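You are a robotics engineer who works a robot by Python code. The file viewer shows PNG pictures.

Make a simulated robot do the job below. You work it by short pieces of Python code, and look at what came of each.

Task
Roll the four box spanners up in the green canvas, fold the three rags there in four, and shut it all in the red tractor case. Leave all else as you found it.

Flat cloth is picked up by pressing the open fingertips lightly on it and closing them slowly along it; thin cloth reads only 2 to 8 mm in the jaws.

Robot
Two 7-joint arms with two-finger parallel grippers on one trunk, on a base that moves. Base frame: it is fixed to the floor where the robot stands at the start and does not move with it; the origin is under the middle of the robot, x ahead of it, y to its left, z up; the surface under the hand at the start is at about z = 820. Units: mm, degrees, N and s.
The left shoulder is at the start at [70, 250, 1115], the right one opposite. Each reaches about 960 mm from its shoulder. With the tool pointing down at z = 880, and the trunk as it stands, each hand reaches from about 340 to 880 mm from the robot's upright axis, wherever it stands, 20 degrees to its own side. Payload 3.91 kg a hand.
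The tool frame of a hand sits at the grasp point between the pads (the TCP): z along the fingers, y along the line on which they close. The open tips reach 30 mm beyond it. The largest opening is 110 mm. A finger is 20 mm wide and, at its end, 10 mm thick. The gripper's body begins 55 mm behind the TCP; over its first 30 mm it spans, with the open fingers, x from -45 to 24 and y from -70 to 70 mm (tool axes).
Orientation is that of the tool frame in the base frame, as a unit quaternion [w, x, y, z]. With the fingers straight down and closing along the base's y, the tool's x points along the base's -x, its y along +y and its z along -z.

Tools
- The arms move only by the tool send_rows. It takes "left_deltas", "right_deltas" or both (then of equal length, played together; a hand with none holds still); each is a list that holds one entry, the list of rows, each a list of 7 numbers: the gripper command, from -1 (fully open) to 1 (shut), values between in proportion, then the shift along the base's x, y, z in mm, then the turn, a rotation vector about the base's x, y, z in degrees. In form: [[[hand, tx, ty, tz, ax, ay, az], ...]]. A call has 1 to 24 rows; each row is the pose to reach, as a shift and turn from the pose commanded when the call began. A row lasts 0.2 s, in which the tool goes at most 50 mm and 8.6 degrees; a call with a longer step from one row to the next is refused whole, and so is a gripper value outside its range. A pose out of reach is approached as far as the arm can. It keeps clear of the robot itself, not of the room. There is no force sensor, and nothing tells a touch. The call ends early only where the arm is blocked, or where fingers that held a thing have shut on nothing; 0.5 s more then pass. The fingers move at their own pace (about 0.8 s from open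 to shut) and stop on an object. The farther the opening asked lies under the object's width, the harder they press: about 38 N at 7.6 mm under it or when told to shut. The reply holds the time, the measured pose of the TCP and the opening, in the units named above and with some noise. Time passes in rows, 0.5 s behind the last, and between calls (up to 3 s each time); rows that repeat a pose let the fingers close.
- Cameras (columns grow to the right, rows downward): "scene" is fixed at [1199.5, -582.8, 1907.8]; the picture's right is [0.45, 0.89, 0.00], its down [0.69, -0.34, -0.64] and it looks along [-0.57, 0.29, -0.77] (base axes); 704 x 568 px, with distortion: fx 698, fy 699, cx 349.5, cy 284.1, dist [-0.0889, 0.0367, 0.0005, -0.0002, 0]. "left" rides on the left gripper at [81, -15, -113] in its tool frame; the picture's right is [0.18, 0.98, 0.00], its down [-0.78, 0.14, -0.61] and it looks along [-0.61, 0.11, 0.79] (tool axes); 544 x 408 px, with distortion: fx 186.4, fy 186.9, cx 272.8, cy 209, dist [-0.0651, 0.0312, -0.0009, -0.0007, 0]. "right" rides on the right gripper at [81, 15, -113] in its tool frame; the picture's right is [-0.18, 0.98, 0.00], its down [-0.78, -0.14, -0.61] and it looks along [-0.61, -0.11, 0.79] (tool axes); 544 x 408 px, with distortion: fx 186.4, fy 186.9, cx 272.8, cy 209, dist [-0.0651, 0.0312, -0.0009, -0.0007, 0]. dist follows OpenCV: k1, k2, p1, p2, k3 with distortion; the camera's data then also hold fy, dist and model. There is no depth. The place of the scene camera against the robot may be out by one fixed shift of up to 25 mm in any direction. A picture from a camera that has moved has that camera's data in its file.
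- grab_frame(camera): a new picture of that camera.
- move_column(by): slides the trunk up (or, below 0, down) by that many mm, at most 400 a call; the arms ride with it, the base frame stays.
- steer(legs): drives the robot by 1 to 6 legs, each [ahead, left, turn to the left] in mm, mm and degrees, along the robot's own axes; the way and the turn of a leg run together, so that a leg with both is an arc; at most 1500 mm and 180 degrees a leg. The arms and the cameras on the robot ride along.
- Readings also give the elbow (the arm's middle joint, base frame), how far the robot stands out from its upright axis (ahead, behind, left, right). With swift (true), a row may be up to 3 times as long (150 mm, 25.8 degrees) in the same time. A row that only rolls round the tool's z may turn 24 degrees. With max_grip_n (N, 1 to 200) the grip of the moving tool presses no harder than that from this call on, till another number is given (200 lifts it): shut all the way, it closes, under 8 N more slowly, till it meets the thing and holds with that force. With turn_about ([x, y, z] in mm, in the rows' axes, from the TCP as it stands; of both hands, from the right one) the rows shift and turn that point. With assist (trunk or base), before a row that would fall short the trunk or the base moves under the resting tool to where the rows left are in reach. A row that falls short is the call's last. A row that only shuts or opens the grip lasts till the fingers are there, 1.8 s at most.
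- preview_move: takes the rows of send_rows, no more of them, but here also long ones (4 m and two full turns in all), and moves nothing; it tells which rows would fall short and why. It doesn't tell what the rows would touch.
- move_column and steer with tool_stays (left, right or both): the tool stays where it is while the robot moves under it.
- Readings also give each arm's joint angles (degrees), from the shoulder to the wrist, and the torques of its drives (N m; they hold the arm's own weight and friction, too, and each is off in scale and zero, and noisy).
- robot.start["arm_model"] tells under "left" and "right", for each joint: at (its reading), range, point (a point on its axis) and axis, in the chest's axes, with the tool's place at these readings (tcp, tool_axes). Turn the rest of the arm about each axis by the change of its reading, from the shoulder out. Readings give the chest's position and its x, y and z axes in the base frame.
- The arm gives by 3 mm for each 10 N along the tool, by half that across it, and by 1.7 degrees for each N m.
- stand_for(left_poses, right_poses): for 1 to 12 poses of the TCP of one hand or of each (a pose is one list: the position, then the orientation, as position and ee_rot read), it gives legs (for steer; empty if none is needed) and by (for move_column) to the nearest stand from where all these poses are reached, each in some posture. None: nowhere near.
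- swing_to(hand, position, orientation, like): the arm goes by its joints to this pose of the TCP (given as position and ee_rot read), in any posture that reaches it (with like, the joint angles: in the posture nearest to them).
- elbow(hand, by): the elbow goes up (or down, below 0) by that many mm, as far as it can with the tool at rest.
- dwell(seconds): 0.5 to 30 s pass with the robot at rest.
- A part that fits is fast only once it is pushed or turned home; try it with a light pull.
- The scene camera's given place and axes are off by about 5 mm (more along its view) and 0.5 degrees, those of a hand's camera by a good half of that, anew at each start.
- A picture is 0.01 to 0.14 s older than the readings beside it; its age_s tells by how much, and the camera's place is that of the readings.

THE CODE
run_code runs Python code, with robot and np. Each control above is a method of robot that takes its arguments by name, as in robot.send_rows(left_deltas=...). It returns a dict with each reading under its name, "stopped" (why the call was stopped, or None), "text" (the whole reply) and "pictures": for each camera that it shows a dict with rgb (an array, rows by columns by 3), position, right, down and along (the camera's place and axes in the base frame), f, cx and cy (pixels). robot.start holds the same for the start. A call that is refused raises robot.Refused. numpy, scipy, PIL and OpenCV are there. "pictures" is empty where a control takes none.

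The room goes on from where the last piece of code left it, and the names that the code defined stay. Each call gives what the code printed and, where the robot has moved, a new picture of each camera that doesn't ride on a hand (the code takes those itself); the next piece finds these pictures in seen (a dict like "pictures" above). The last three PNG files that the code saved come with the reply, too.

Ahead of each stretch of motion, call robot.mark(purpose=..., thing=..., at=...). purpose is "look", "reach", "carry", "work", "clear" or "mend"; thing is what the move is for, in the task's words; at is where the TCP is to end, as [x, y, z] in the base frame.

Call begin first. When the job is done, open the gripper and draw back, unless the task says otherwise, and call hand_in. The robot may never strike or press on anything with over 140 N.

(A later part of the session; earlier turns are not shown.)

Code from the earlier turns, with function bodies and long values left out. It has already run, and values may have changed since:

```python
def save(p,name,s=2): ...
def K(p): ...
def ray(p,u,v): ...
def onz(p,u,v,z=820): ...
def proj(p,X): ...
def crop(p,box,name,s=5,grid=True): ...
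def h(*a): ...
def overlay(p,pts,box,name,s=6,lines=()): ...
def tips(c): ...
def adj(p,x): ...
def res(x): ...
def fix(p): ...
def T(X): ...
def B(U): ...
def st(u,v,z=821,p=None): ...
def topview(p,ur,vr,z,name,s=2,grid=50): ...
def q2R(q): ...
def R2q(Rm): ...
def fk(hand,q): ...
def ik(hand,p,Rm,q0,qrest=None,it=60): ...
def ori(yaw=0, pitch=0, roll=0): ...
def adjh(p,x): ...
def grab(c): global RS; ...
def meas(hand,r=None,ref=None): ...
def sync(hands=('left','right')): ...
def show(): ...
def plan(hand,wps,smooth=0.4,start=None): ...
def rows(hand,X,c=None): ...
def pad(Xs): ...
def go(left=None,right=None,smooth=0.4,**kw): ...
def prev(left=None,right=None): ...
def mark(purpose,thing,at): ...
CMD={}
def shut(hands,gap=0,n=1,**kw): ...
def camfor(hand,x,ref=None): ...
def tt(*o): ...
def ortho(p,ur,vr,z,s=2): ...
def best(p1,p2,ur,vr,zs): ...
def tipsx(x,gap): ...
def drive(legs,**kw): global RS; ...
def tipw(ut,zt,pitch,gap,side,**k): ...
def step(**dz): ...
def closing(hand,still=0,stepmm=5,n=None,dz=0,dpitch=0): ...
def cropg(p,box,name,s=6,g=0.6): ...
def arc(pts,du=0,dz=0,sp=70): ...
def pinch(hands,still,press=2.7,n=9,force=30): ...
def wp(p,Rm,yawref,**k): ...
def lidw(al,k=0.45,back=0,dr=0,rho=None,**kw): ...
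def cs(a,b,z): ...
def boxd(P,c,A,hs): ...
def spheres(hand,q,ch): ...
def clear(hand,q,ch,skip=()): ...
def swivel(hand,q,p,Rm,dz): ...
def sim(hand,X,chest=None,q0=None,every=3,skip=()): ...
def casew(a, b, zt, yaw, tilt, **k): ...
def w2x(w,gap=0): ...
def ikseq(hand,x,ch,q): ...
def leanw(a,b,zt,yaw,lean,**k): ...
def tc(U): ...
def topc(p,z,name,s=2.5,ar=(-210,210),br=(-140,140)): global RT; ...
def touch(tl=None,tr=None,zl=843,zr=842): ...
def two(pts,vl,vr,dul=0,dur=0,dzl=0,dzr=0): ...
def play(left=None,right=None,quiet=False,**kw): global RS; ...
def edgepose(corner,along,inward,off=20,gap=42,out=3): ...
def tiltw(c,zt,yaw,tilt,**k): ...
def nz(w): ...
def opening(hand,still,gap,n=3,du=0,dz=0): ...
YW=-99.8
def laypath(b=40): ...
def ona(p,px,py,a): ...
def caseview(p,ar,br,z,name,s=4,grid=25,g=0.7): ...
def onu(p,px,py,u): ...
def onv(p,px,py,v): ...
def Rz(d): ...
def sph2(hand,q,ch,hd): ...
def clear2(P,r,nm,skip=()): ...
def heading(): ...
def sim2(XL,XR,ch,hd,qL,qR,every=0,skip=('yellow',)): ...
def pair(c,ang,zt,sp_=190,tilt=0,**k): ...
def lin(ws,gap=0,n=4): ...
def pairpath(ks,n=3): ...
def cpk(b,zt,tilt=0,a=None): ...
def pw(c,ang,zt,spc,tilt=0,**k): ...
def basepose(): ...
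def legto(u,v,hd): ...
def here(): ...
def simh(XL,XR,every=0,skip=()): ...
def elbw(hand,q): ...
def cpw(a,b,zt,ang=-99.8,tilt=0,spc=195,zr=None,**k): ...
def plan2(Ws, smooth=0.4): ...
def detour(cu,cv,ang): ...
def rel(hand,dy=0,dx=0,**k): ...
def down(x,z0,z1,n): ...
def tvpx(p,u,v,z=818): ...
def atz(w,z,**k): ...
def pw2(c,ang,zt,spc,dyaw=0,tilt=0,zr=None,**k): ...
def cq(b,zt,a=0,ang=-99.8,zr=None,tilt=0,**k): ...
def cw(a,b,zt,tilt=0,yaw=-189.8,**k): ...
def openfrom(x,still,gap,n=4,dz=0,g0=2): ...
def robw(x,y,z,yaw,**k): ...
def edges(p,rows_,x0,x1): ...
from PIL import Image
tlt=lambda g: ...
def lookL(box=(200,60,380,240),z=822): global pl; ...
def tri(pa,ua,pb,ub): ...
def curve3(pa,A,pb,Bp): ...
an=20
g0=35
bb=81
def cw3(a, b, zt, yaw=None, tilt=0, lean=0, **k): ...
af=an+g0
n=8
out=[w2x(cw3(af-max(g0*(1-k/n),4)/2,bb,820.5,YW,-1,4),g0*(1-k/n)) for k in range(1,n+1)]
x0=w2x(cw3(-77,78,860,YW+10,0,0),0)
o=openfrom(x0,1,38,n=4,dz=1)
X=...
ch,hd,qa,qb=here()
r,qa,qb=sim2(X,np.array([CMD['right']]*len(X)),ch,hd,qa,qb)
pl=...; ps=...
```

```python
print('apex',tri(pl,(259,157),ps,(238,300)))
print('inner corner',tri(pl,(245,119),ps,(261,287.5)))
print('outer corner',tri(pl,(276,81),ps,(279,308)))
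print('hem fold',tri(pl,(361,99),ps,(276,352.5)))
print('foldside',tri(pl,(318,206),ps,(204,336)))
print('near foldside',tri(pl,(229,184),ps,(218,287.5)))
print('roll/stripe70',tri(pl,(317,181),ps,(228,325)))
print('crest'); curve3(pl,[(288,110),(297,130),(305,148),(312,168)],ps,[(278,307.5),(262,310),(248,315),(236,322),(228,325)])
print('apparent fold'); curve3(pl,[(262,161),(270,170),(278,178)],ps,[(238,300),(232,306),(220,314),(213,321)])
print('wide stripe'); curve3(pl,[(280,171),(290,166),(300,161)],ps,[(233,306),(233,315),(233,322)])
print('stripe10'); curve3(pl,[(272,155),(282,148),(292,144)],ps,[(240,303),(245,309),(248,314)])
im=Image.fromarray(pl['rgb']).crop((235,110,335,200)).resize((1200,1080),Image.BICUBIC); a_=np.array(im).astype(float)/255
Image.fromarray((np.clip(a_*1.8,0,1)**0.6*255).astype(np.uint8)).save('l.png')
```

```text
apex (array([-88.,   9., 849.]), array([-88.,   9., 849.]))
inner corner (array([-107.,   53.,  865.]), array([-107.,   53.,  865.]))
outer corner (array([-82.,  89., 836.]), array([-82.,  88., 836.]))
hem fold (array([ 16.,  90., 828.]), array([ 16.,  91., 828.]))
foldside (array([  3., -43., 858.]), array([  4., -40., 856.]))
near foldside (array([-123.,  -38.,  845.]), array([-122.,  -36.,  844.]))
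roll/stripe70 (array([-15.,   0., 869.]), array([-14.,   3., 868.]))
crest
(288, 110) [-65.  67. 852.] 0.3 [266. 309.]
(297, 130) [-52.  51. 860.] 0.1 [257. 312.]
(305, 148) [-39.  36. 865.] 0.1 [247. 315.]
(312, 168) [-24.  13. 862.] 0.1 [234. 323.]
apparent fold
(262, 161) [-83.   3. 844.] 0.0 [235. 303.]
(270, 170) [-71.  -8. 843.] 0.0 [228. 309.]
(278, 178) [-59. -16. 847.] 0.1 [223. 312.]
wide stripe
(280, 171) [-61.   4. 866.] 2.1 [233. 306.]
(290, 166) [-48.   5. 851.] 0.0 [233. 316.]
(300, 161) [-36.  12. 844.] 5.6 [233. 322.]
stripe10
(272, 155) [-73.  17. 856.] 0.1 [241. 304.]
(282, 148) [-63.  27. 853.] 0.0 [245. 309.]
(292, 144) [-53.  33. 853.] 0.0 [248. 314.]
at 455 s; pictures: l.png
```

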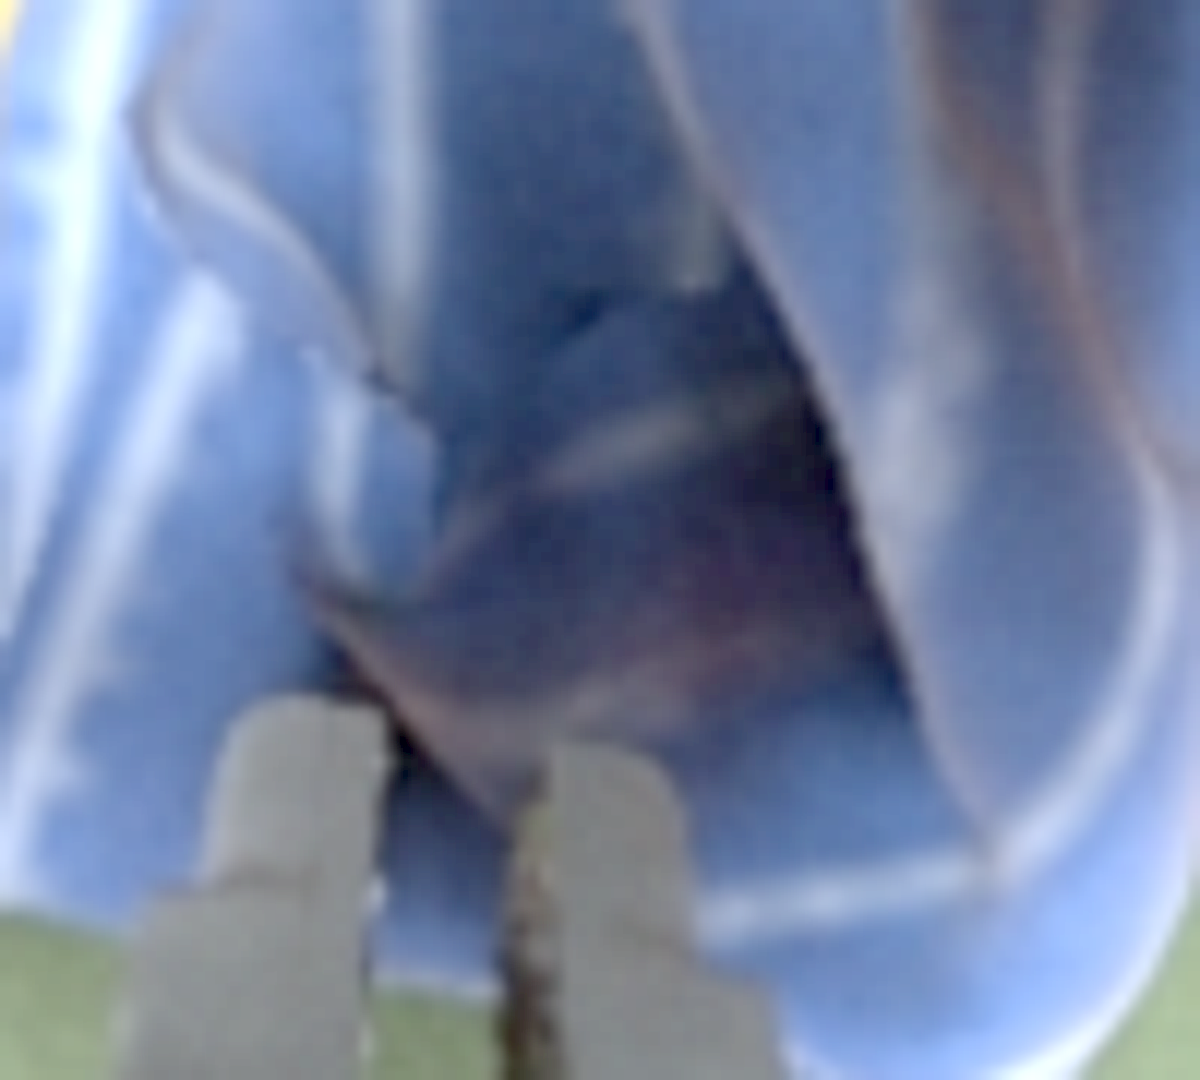

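```python
curve3(pl,[(235,180),(239,166),(244,152),(250,138)],ps,[(219,290),(232,293),(241,297),(248,300)])
print(); curve3(pl,[(233,165),(238,145),(241,125),(246,90)],ps,[(236,289),(245,292.5),(254,293.5),(277,294)])
print(); curve3(pl,[(295,185.5),(305,184)],ps,[(219,314),(220,320),(220.5,326)])
print(); curve3(pl,[(263,150),(263,143)],ps,[(238,304),(243,305),(246,306)])
cropg(ps,(205,280,275,335),'s.png',16,0.6)
```

```text
(235, 180) [-116.  -31.  843.] 0.0 [220. 290.]
(239, 166) [-112.  -11.  841.] 0.2 [230. 293.]
(244, 152) [-108.    7.  836.] 0.1 [239. 296.]
(250, 138) [-102.   25.  832.] 0.1 [248. 300.]

(233, 165) [-118.   -5.  852.] 8.1 [236. 289.]
(238, 145) [-115.   16.  840.] 0.1 [244. 292.]
(241, 125) [-114.   40.  838.] 0.3 [256. 294.]
(246, 90) [-111.   76.  842.] 0.3 [274. 294.]

(295, 185.5) [-37. -17. 857.] 0.0 [220. 318.]
(305, 184) [-23. -14. 854.] 0.0 [220. 325.]

(263, 150) [-84.  15. 839.] 0.0 [241. 305.]
(263, 143) [-85.  22. 835.] 0.0 [245. 306.]
at 455 s; pictures: s.png
```

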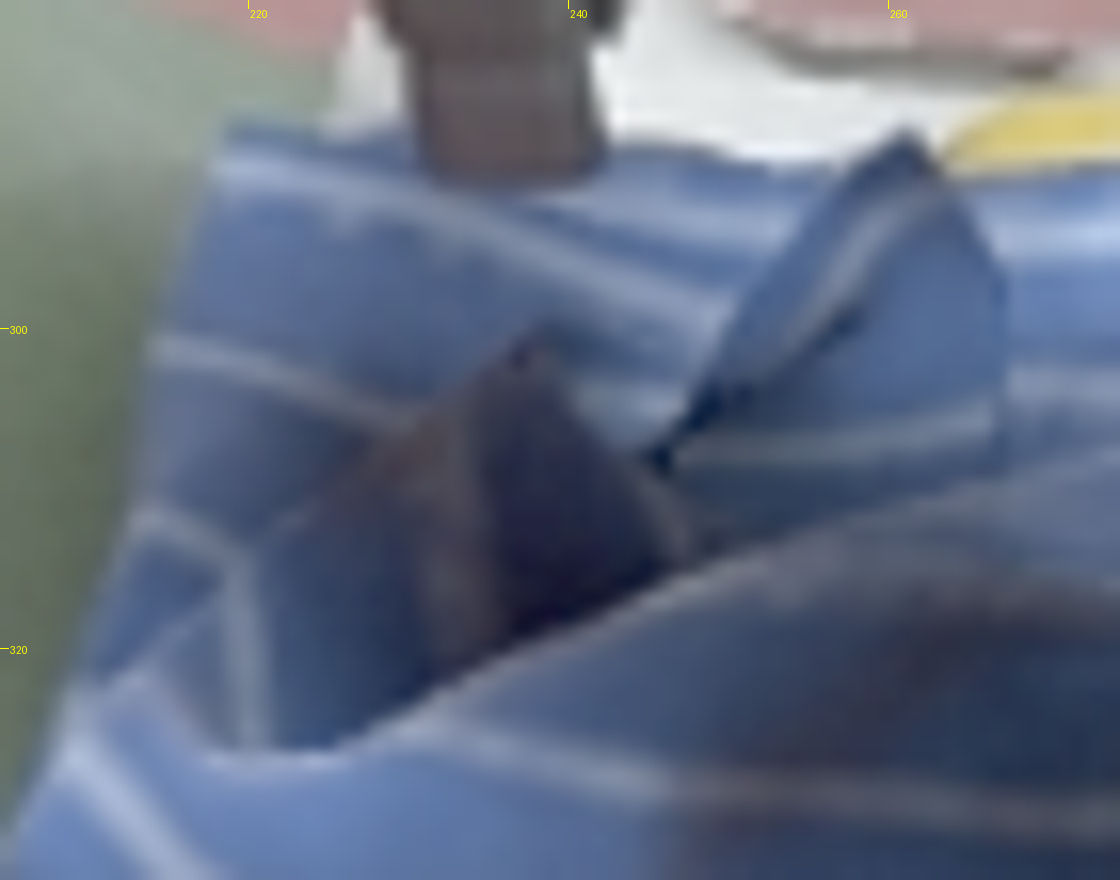

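```python
g0=29; Y1=YW+54; pc=np.array([-73.5,8.5])
X=plan('left',[cw3(pc[0],pc[1]+3,880,Y1-10,sp=120,gap=g0),cw3(pc[0],pc[1],862,Y1,sp=80),cw3(pc[0],pc[1],845,Y1,sp=50)],smooth=0.3)
ch,hd,qa,qb=here(); r,qa,qb=sim2(X,np.array([CMD['right']]*len(X)),ch,hd,qa,qb); print(r, len(X))
if r['left'][0][0]>8 and r['self'][0]>20:
    mark('mend','blue rag',X[-1])
    play(X,None)
    pl=grab('left'); cropg(pl,(170,70,390,240),'l.png',6,0.65); ps=grab('scene'); cropg(ps,(190,265,300,360),'s.png',10,0.7)
```

```text
{'left': [(46, 'wallN', 'cam', 9), 0, 41], 'right': [(225, 'lid', 'body', 0), 0, 14], 'self': (131, 'fore', 'cam', 0)} 11
11 rows
left meas [ 472.3 -278.   874.8  -46.     0.2    0.2   27.5] cmd [ 471.  -278.1  875.   -45.8    0.     0.    29. ] 
   q [63.4, 18.2, -98.3, 82.1, 66.1, -71.2, 68.3] elbow [ 596.8   48.9 1194.7] tq [21.06, 1.1, 8.46, 2.66, -0.08, -0.11, 0.11]
right meas [ 288.8 -177.6 1200.5 -169.9   -0.2   -0.2   29.9] cmd [ 288.7 -179.1 1200.  -170.     0.     0.    30. ] 
   q [110.6, 19.4, -104.1, 130.3, -79.7, 72.6, 52.4] elbow [ 102.7 -477.1 1500.1] tq [19.97, 1.58, 8.08, -1.67, -0.1, -0.2, 0.02]
t 457.0 chest [  55.    80.9 1369.9] base [76.9, 64.7, -63.1]
at 457 s; pictures: scene, l.png, s.png
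```

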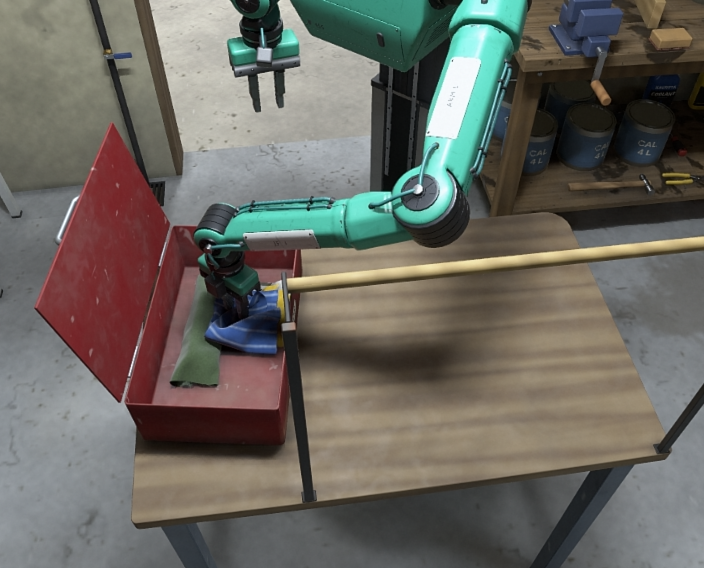

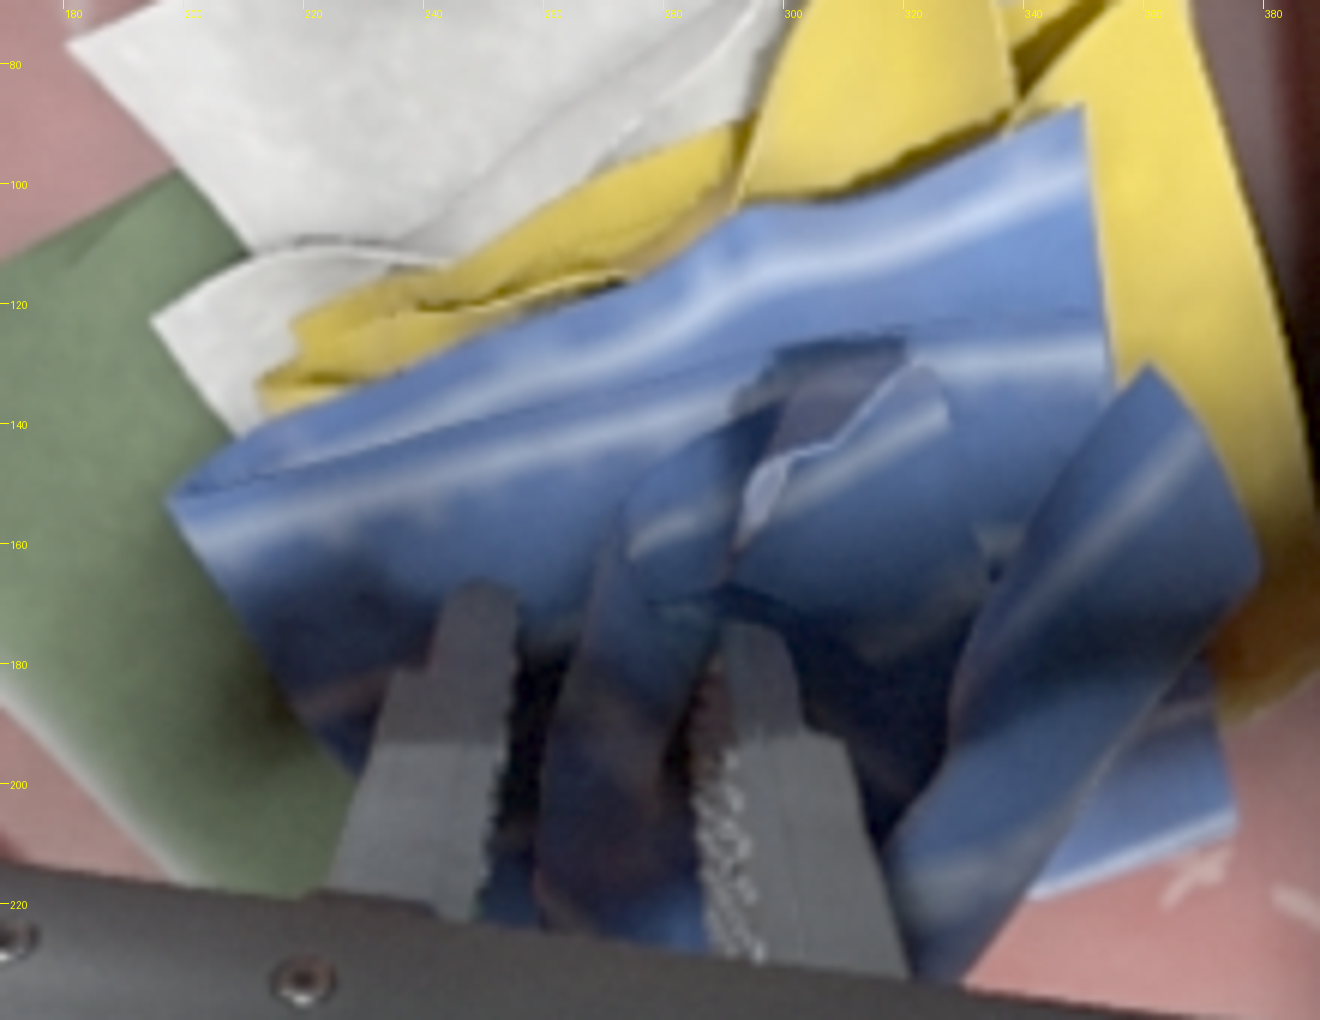

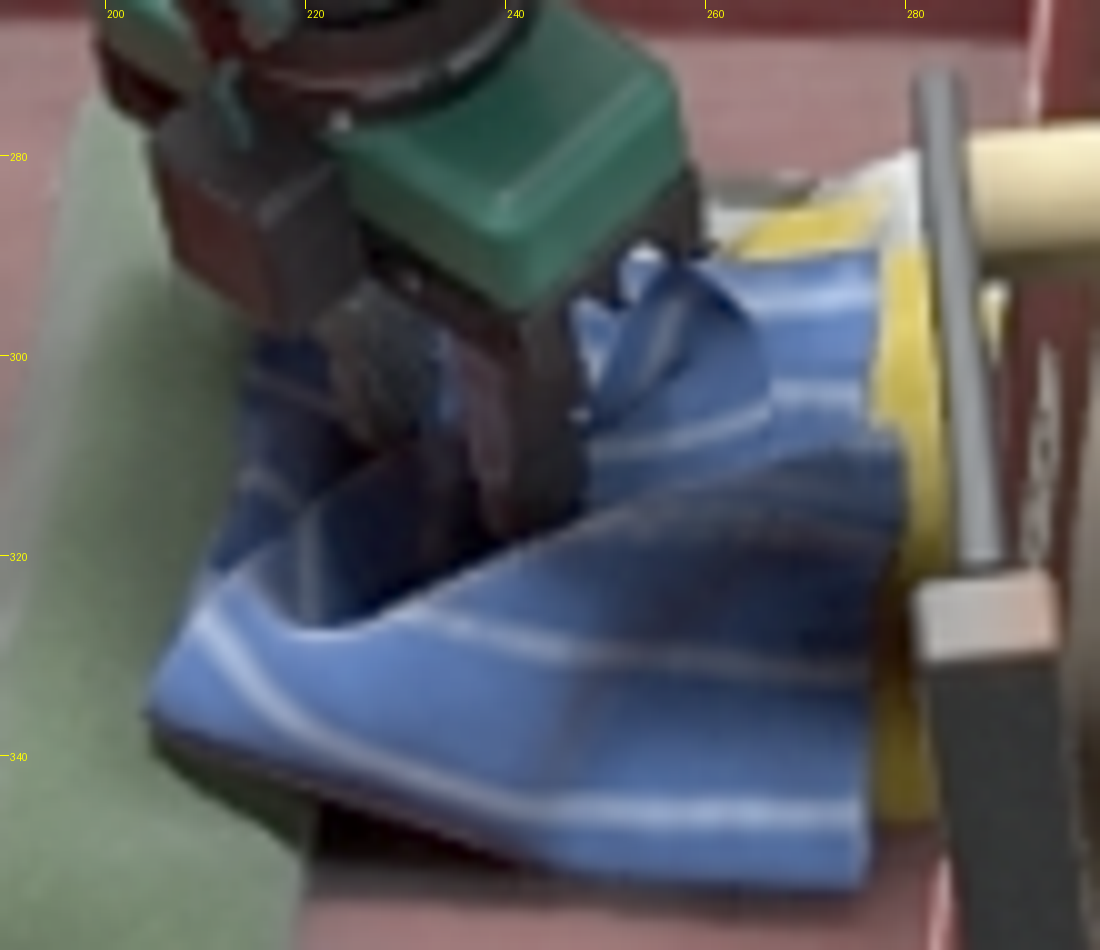

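```python
n=6
out=[w2x(cw3(pc[0],pc[1],843.5,Y1),g0*(1-k/n)) for k in range(0,n+1)]
play(np.array(out+[out[-1]]),None,max_grip_n=25)
X=plan('left',[cw3(-78,3,862,Y1,sp=60),cw3(-92,-16,870,Y1+10,sp=70)],smooth=0.3)
play(X,None)
pl=grab('left'); cropg(pl,(170,70,390,240),'l.png',6,0.65); ps=grab('scene'); cropg(ps,(190,265,300,360),'s.png',10,0.7)
```

```text
8 rows
left meas [ 471.4 -277.7  873.3  -46.     0.1    0.     2. ] cmd [ 471.  -278.1  873.5  -45.8    0.    -0.     0. ] 
   q [63.2, 18.2, -98.3, 82.1, 65.7, -71.0, 68.5] elbow [ 595.8   48.5 1194. ] tq [20.67, 2.04, 9.36, 2.55, 0.05, -0.07, 0.09]
right meas [ 288.9 -177.6 1200.5 -169.9   -0.2   -0.2   29.9] cmd [ 288.7 -179.1 1200.  -170.     0.     0.    30. ] 
   q [110.6, 19.4, -104.1, 130.3, -79.7, 72.6, 52.4] elbow [ 102.7 -477.1 1500.1] tq [19.48, 1.4, 8.0, -1.79, -0.12, -0.19, 0.02]
t 460.2 chest [  55.    81.  1369.9] base [76.9, 64.7, -63.1]
5 rows
left meas [ 449.7 -299.6  900.1  -35.8   -0.3    0.2    2. ] cmd [ 448.6 -299.1  900.   -35.8    0.     0.     0. ] 
   q [64.6, 15.2, -96.7, 82.5, 66.2, -74.6, 80.8] elbow [ 587.6   28.  1200. ] tq [21.3, 0.12, 9.28, 2.64, 0.08, -0.15, 0.08]
right meas [ 288.8 -177.8 1200.5 -169.9   -0.2   -0.2   29.9] cmd [ 288.7 -179.1 1200.  -170.     0.     0.    30. ] 
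   q [110.6, 19.4, -104.1, 130.3, -79.7, 72.6, 52.4] elbow [ 102.7 -477.1 1500.1] tq [20.05, 1.34, 8.17, -1.65, -0.11, -0.21, 0.03]
t 461.6 chest [  54.7   80.8 1369.8] base [76.9, 64.7, -63.1]
at 462 s; pictures: scene, l.png, s.png
```

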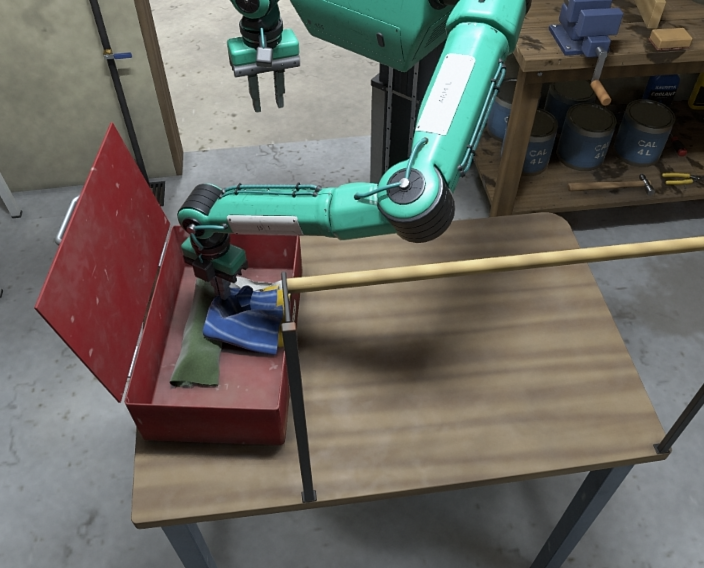

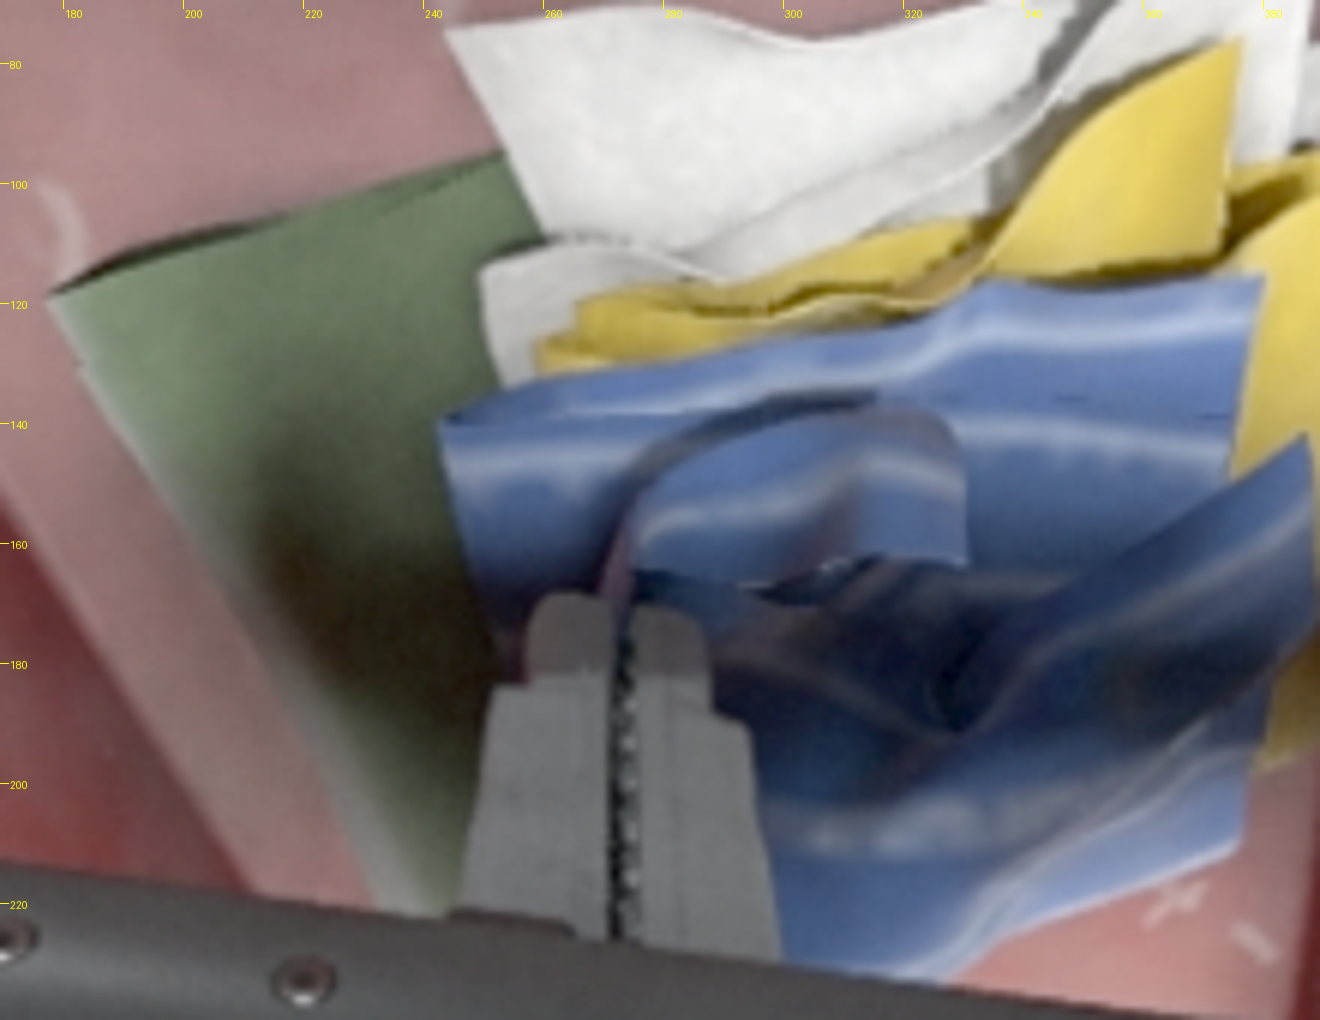

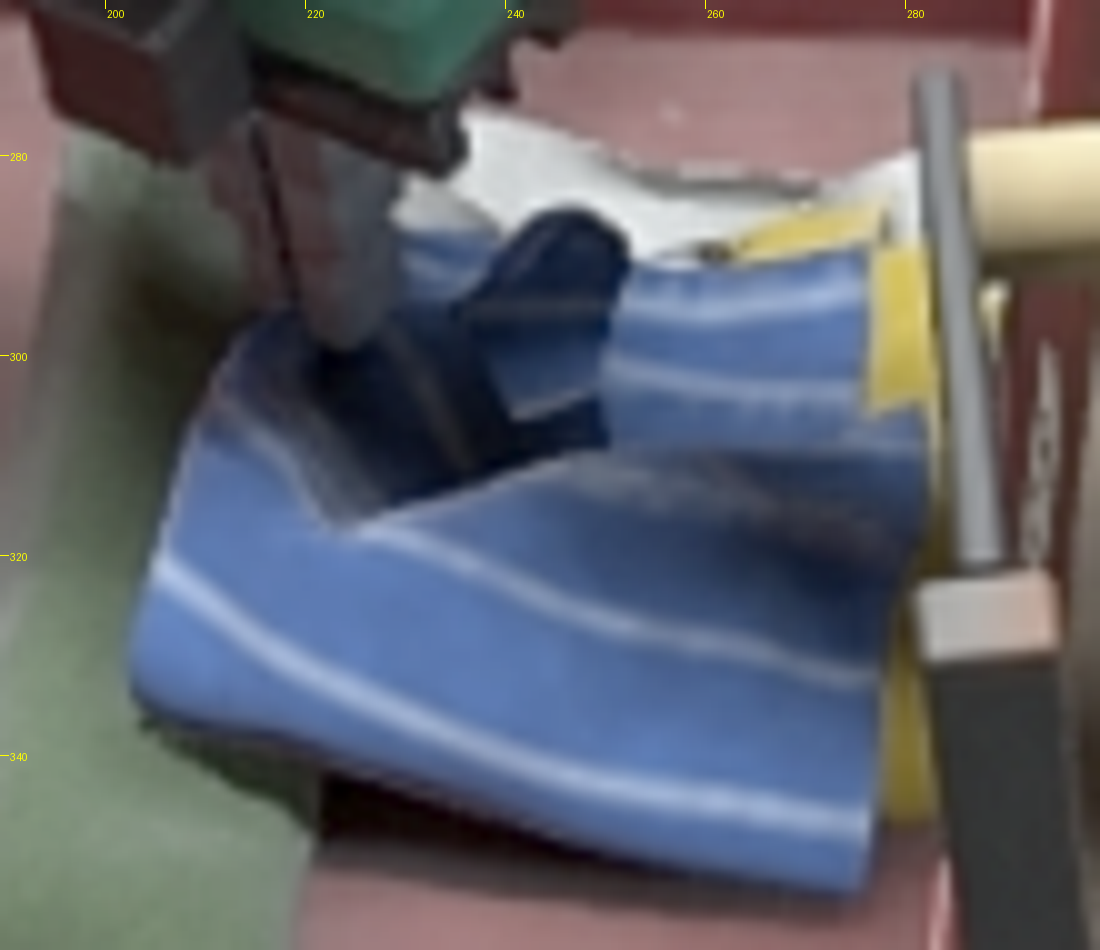

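```python
X=plan('left',[cw3(-106,-36,868,Y1+22,sp=60),cw3(-109,-32,854,Y1+26,sp=40)],smooth=0.3)
ch,hd,qa,qb=here(); r,qa,qb=sim2(X,np.array([CMD['right']]*len(X)),ch,hd,qa,qb); print(r, len(X))
if r['left'][0][0]>8 and r['self'][0]>20:
    play(X,None)
    pl=grab('left'); cropg(pl,(220,70,440,240),'l.png',6,0.65); ps=grab('scene'); cropg(ps,(190,265,300,360),'s.png',10,0.7)
```

```text
{'left': [(26, 'wallR', 'body', 3), 0, 35], 'right': [(225, 'lid', 'body', 0), 0, 14], 'self': (149, 'fore', 'cam', 1)} 6
6 rows
left meas [ 430.2 -312.1  884.1  -19.9    0.2    0.     2. ] cmd [ 429.1 -312.   884.   -19.8    0.     0.     0. ] 
   q [61.3, 12.3, -94.5, 79.3, 63.7, -75.0, 96.3] elbow [ 568.8   18.4 1178.9] tq [20.44, -0.52, 8.38, 2.39, -0.02, 0.05, 0.08]
right meas [ 288.8 -178.2 1200.2 -169.9   -0.2   -0.2   29.9] cmd [ 288.7 -179.1 1200.  -170.     0.     0.    30. ] 
   q [110.6, 19.4, -104.1, 130.3, -79.7, 72.6, 52.3] elbow [ 102.7 -477.1 1500.1] tq [19.19, 1.56, 7.99, -1.88, -0.1, -0.19, 0.02]
t 463.2 chest [  54.6   80.7 1369.8] base [76.9, 64.7, -63.1]
at 463 s; pictures: scene, l.png, s.png
```

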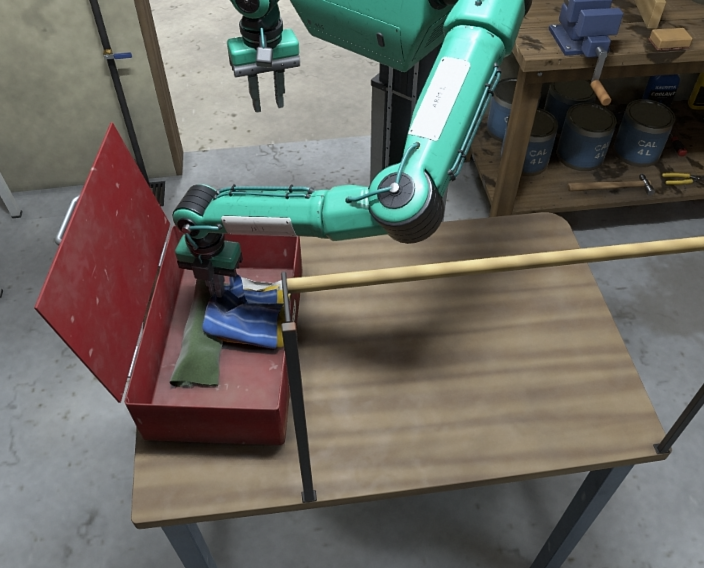

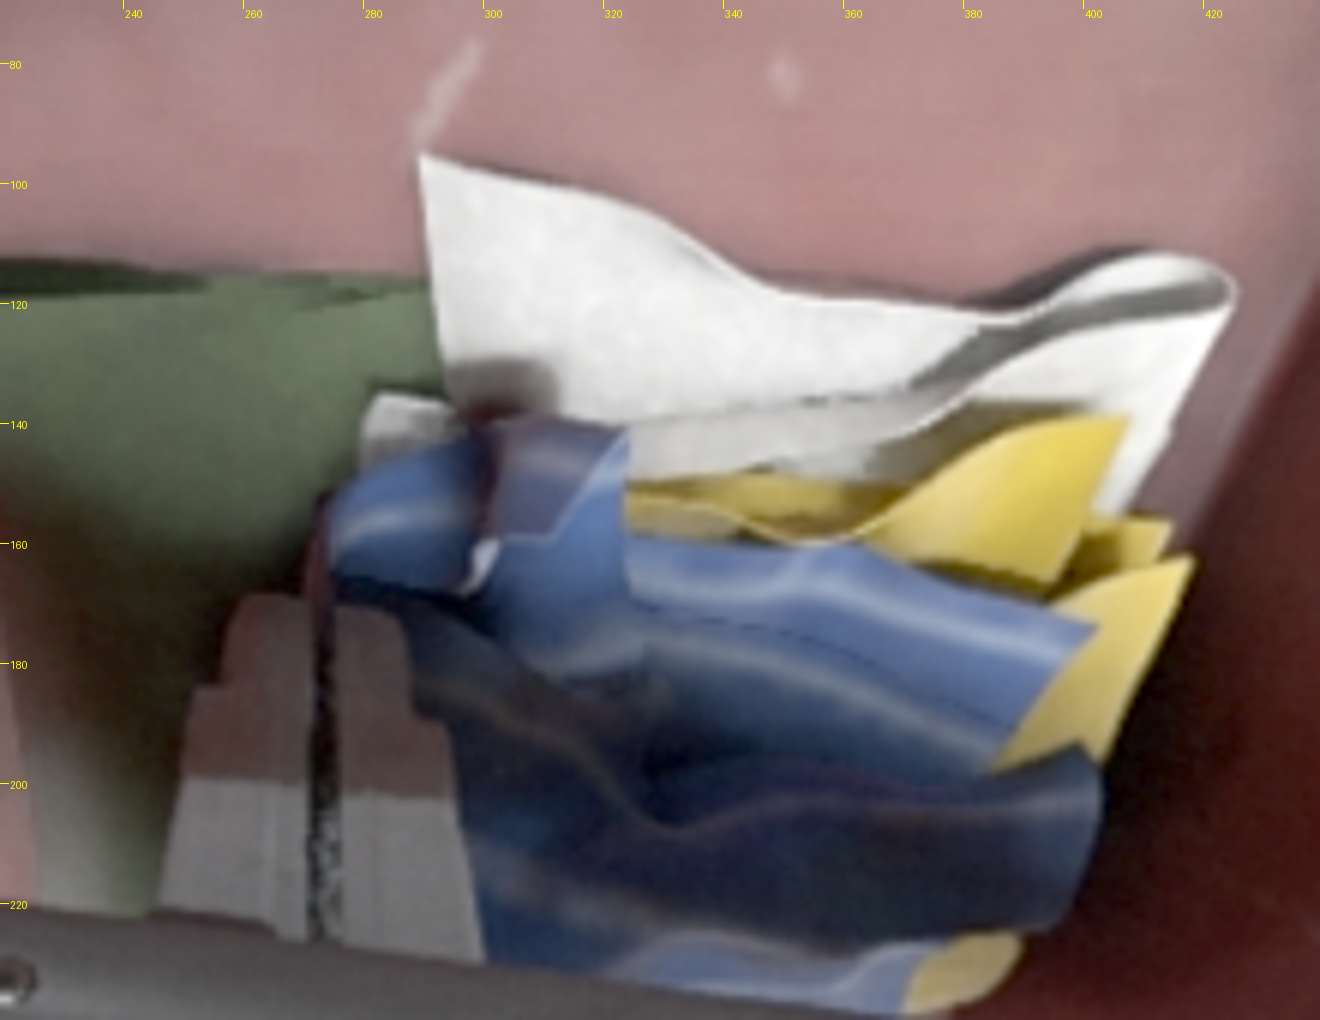

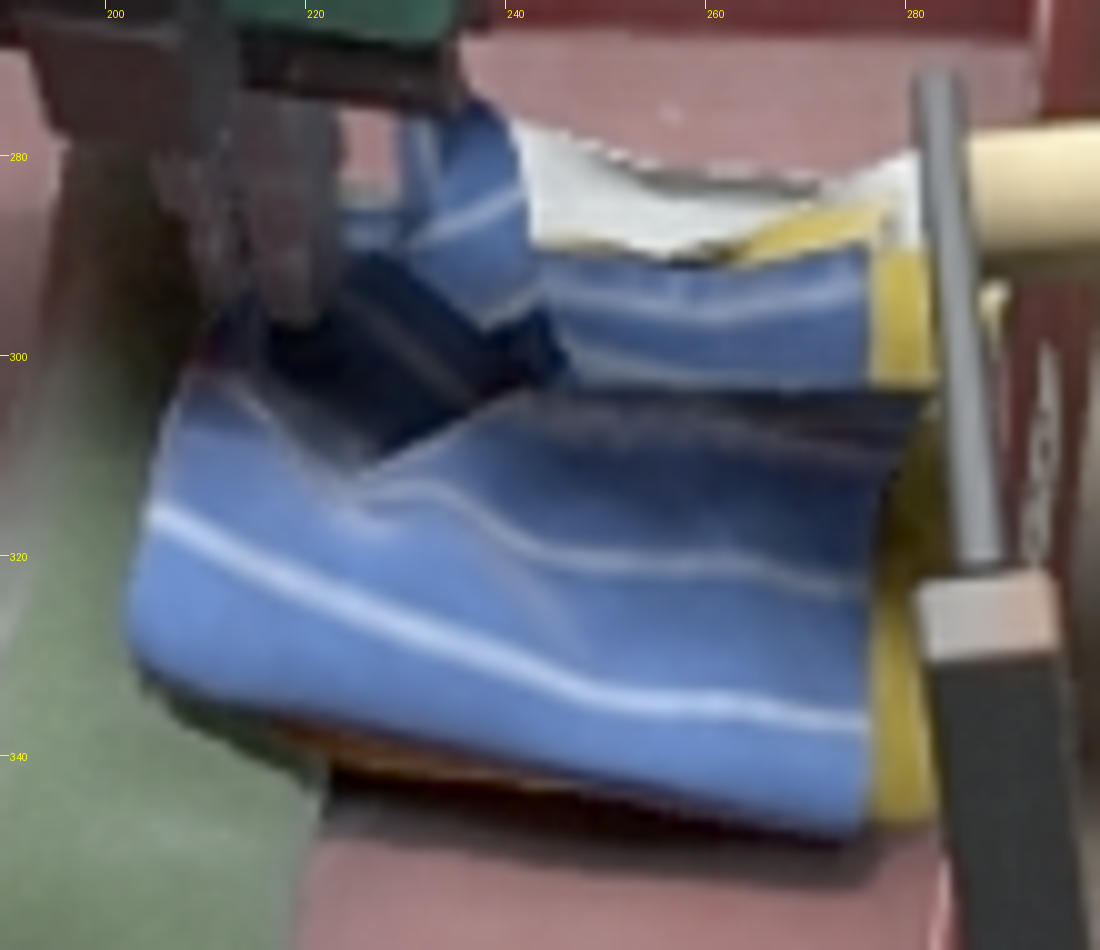

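```python
x0=CMD['left'].copy()
o=openfrom(x0,1,26,n=3,dz=3)
X=np.vstack([o,plan('left',[cw3(-108,-40,885,Y1+26,sp=90),cw3(-100,0,925,Y1+30,sp=140,gap=30)],smooth=0.3,start=o[-1])])
ch,hd,qa,qb=here(); r,qa,qb=sim2(X,np.array([CMD['right']]*len(X)),ch,hd,qa,qb); print(r, len(X))
if r['left'][0][0]>8 and r['self'][0]>20:
    mark('clear','blue rag',X[-1])
    play(X,None)
    pl=grab('left'); cropg(pl,(190,90,400,240),'l.png',6,0.65); ps=grab('scene'); cropg(ps,(190,265,300,360),'s.png',10,0.7); caseview(pl,(-180,40),(-80,130),850,'cv.png')
```

```text
{'left': [(16, 'wallR', 'body', 2), 0, 33], 'right': [(225, 'lid', 'body', 0), 0, 14], 'self': (111, 'wrist', 'body', 8)} 9
9 rows
left meas [ 444.2 -282.2  955.3  -16.    -0.    -0.2   29.9] cmd [ 443.5 -282.   955.   -15.8    0.     0.    30. ] 
   q [66.0, 19.1, -92.1, 92.0, 66.4, -81.0, 103.7] elbow [ 605.4   47.6 1212. ] tq [20.28, 0.92, 9.43, 2.84, 0.07, -0.17, 0.04]
right meas [ 289.1 -178.3 1200.2 -169.9   -0.2   -0.2   29.9] cmd [ 288.7 -179.1 1200.  -170.     0.     0.    30. ] 
   q [110.6, 19.4, -104.0, 130.3, -79.5, 72.7, 52.3] elbow [ 102.7 -477.1 1500.1] tq [19.52, 0.9, 8.07, -1.67, -0.12, -0.21, 0.07]
t 465.4 chest [  55.    80.7 1368.9] base [76.9, 64.7, -63.1]
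at 467 s; pictures: scene, l.png, s.png, cv.png
```

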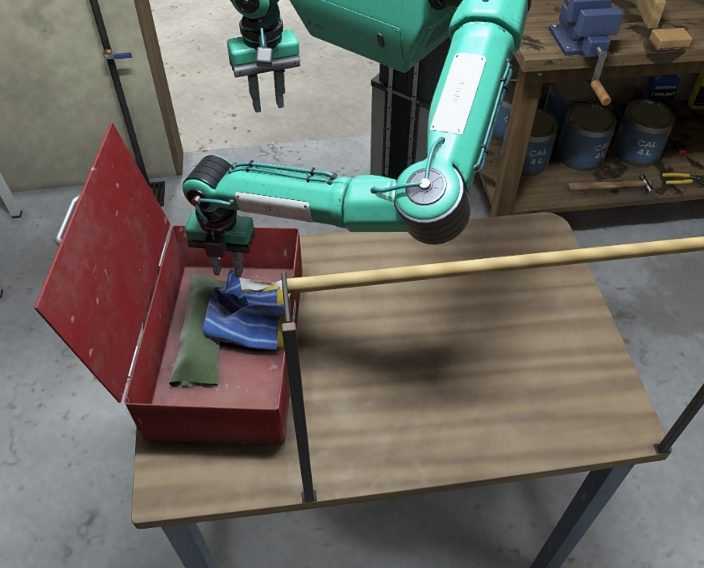

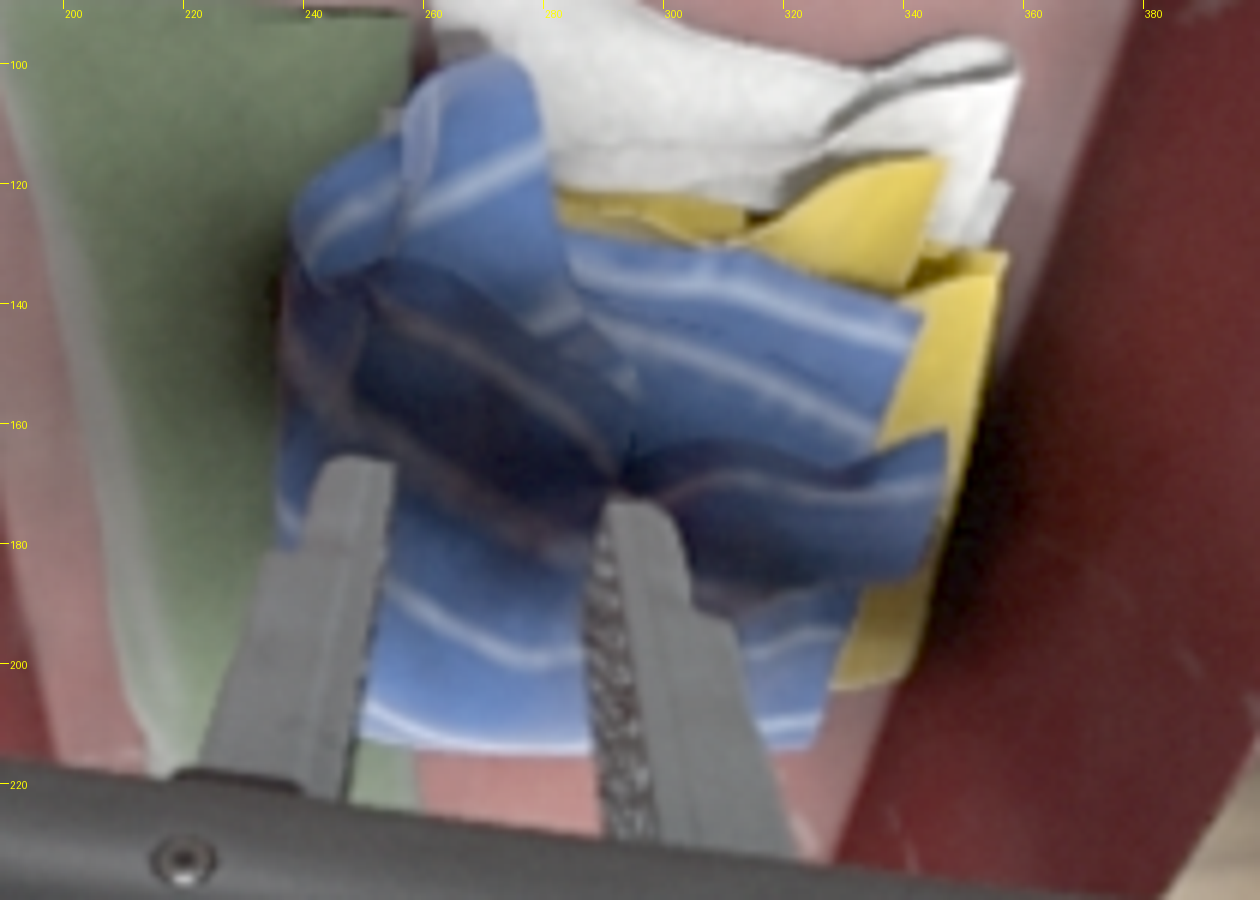

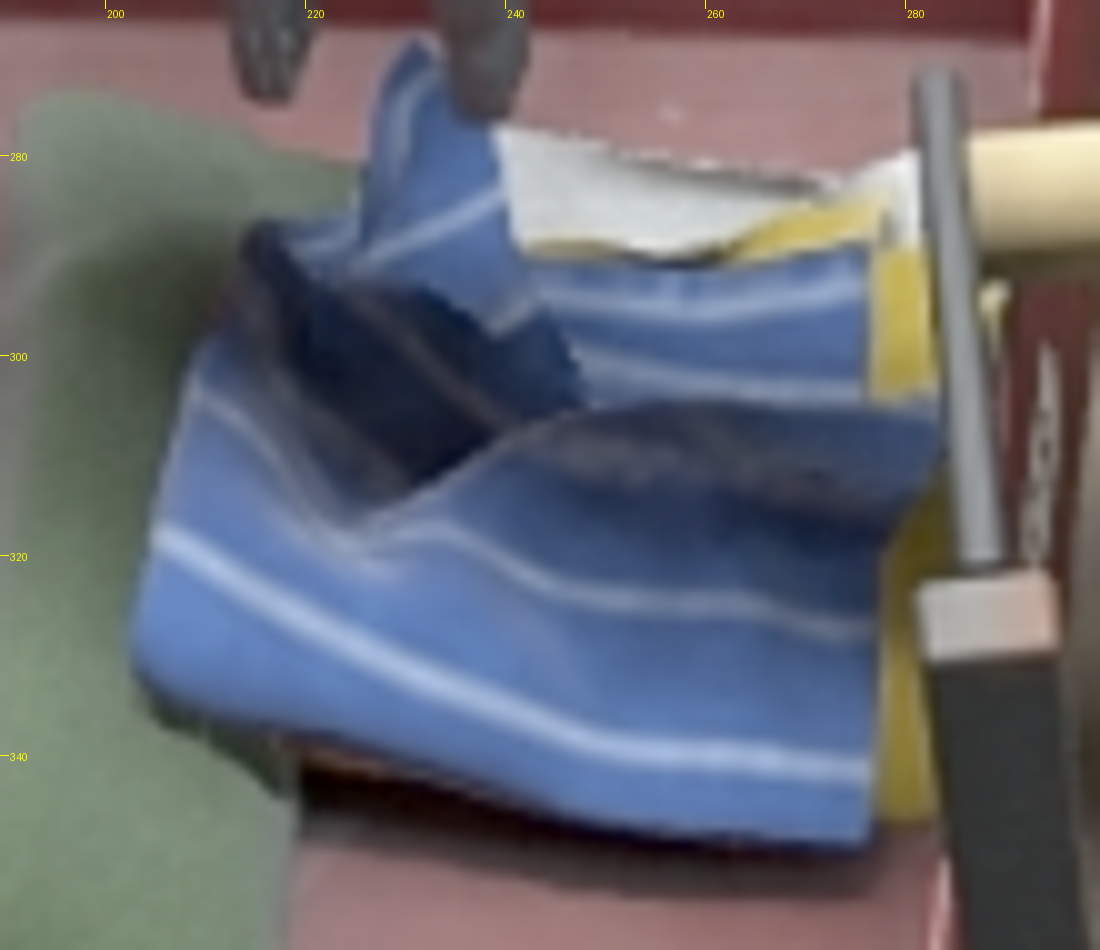

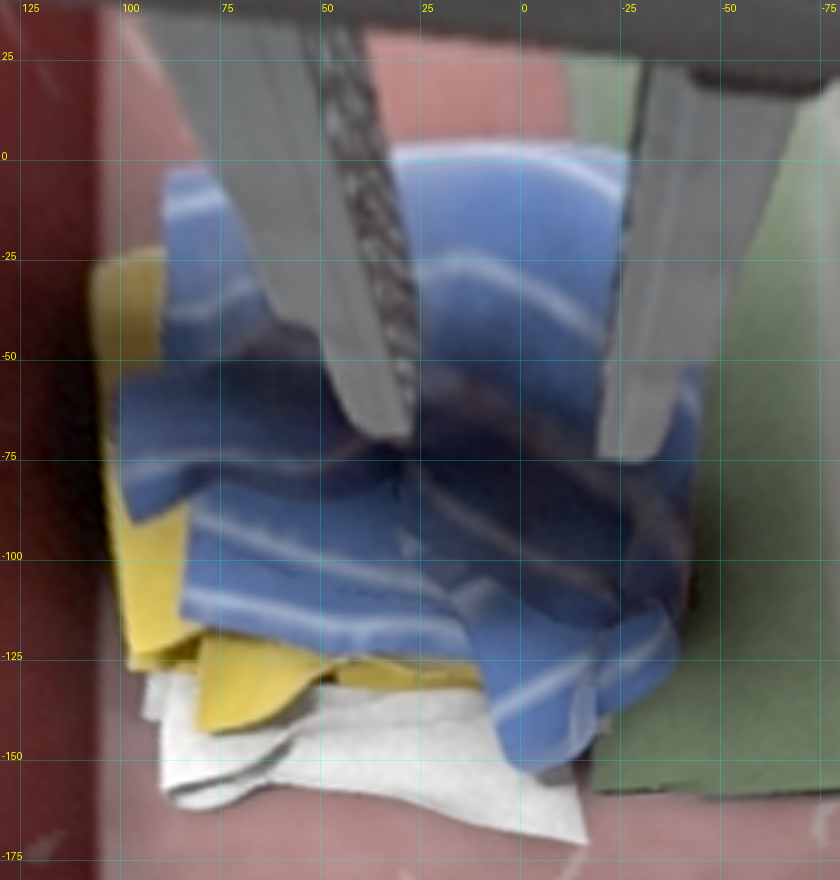

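```python
print('tip',tri(pl,(272,99),ps,(231,269)))
print('s40 hem',tri(pl,(280,114),ps,(240,283.5)))
print('s40 in',tri(pl,(258,126),ps,(225,291)))
print('edge',tri(pl,(257,108),ps,(227,276)))
print('s10 top',tri(pl,(262,104),ps,(231,272)))
print('s70 hem',tri(pl,(286,141),ps,(243,293.5)))
print('foldside corner',tri(pl,(239,126),ps,(215,287)))
print('outer corner',tri(pl,(347,162),ps,(283,305)))
print('near hem',tri(pl,(343,142),ps,(276,289)))
im=Image.fromarray(pl['rgb']).crop((230,90,310,165)).resize((1120,1050),Image.BICUBIC); a_=np.array(im).astype(float)/255
Image.fromarray((np.clip(a_*1.2,0,1)**0.8*255).astype(np.uint8)).save('l.png')
pr=grab('right'); cropg(pr,(270,0,370,70),'r.png',11,0.9)
```

```text
tip (array([-155.,   -3.,  865.]), array([-152.,  -12.,  865.]))
s40 hem (array([-137.,    7.,  840.]), array([-136.,    5.,  840.]))
s40 in (array([-121.,  -18.,  835.]), array([-120.,  -23.,  836.]))
edge (array([-144.,  -18.,  854.]), array([-143.,  -20.,  854.]))
s10 top (array([-149.,  -13.,  860.]), array([-149.,  -12.,  860.]))
s70 hem (array([-108.,   17.,  844.]), array([-108.,   16.,  844.]))
foldside corner (array([-122.,  -39.,  845.]), array([-122.,  -41.,  845.]))
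outer corner (array([-87., 100., 843.]), array([-85.,  96., 842.]))
near hem (array([-116.,   83.,  854.]), array([-114.,   80.,  853.]))
at 469 s; pictures: l.png, r.png
```

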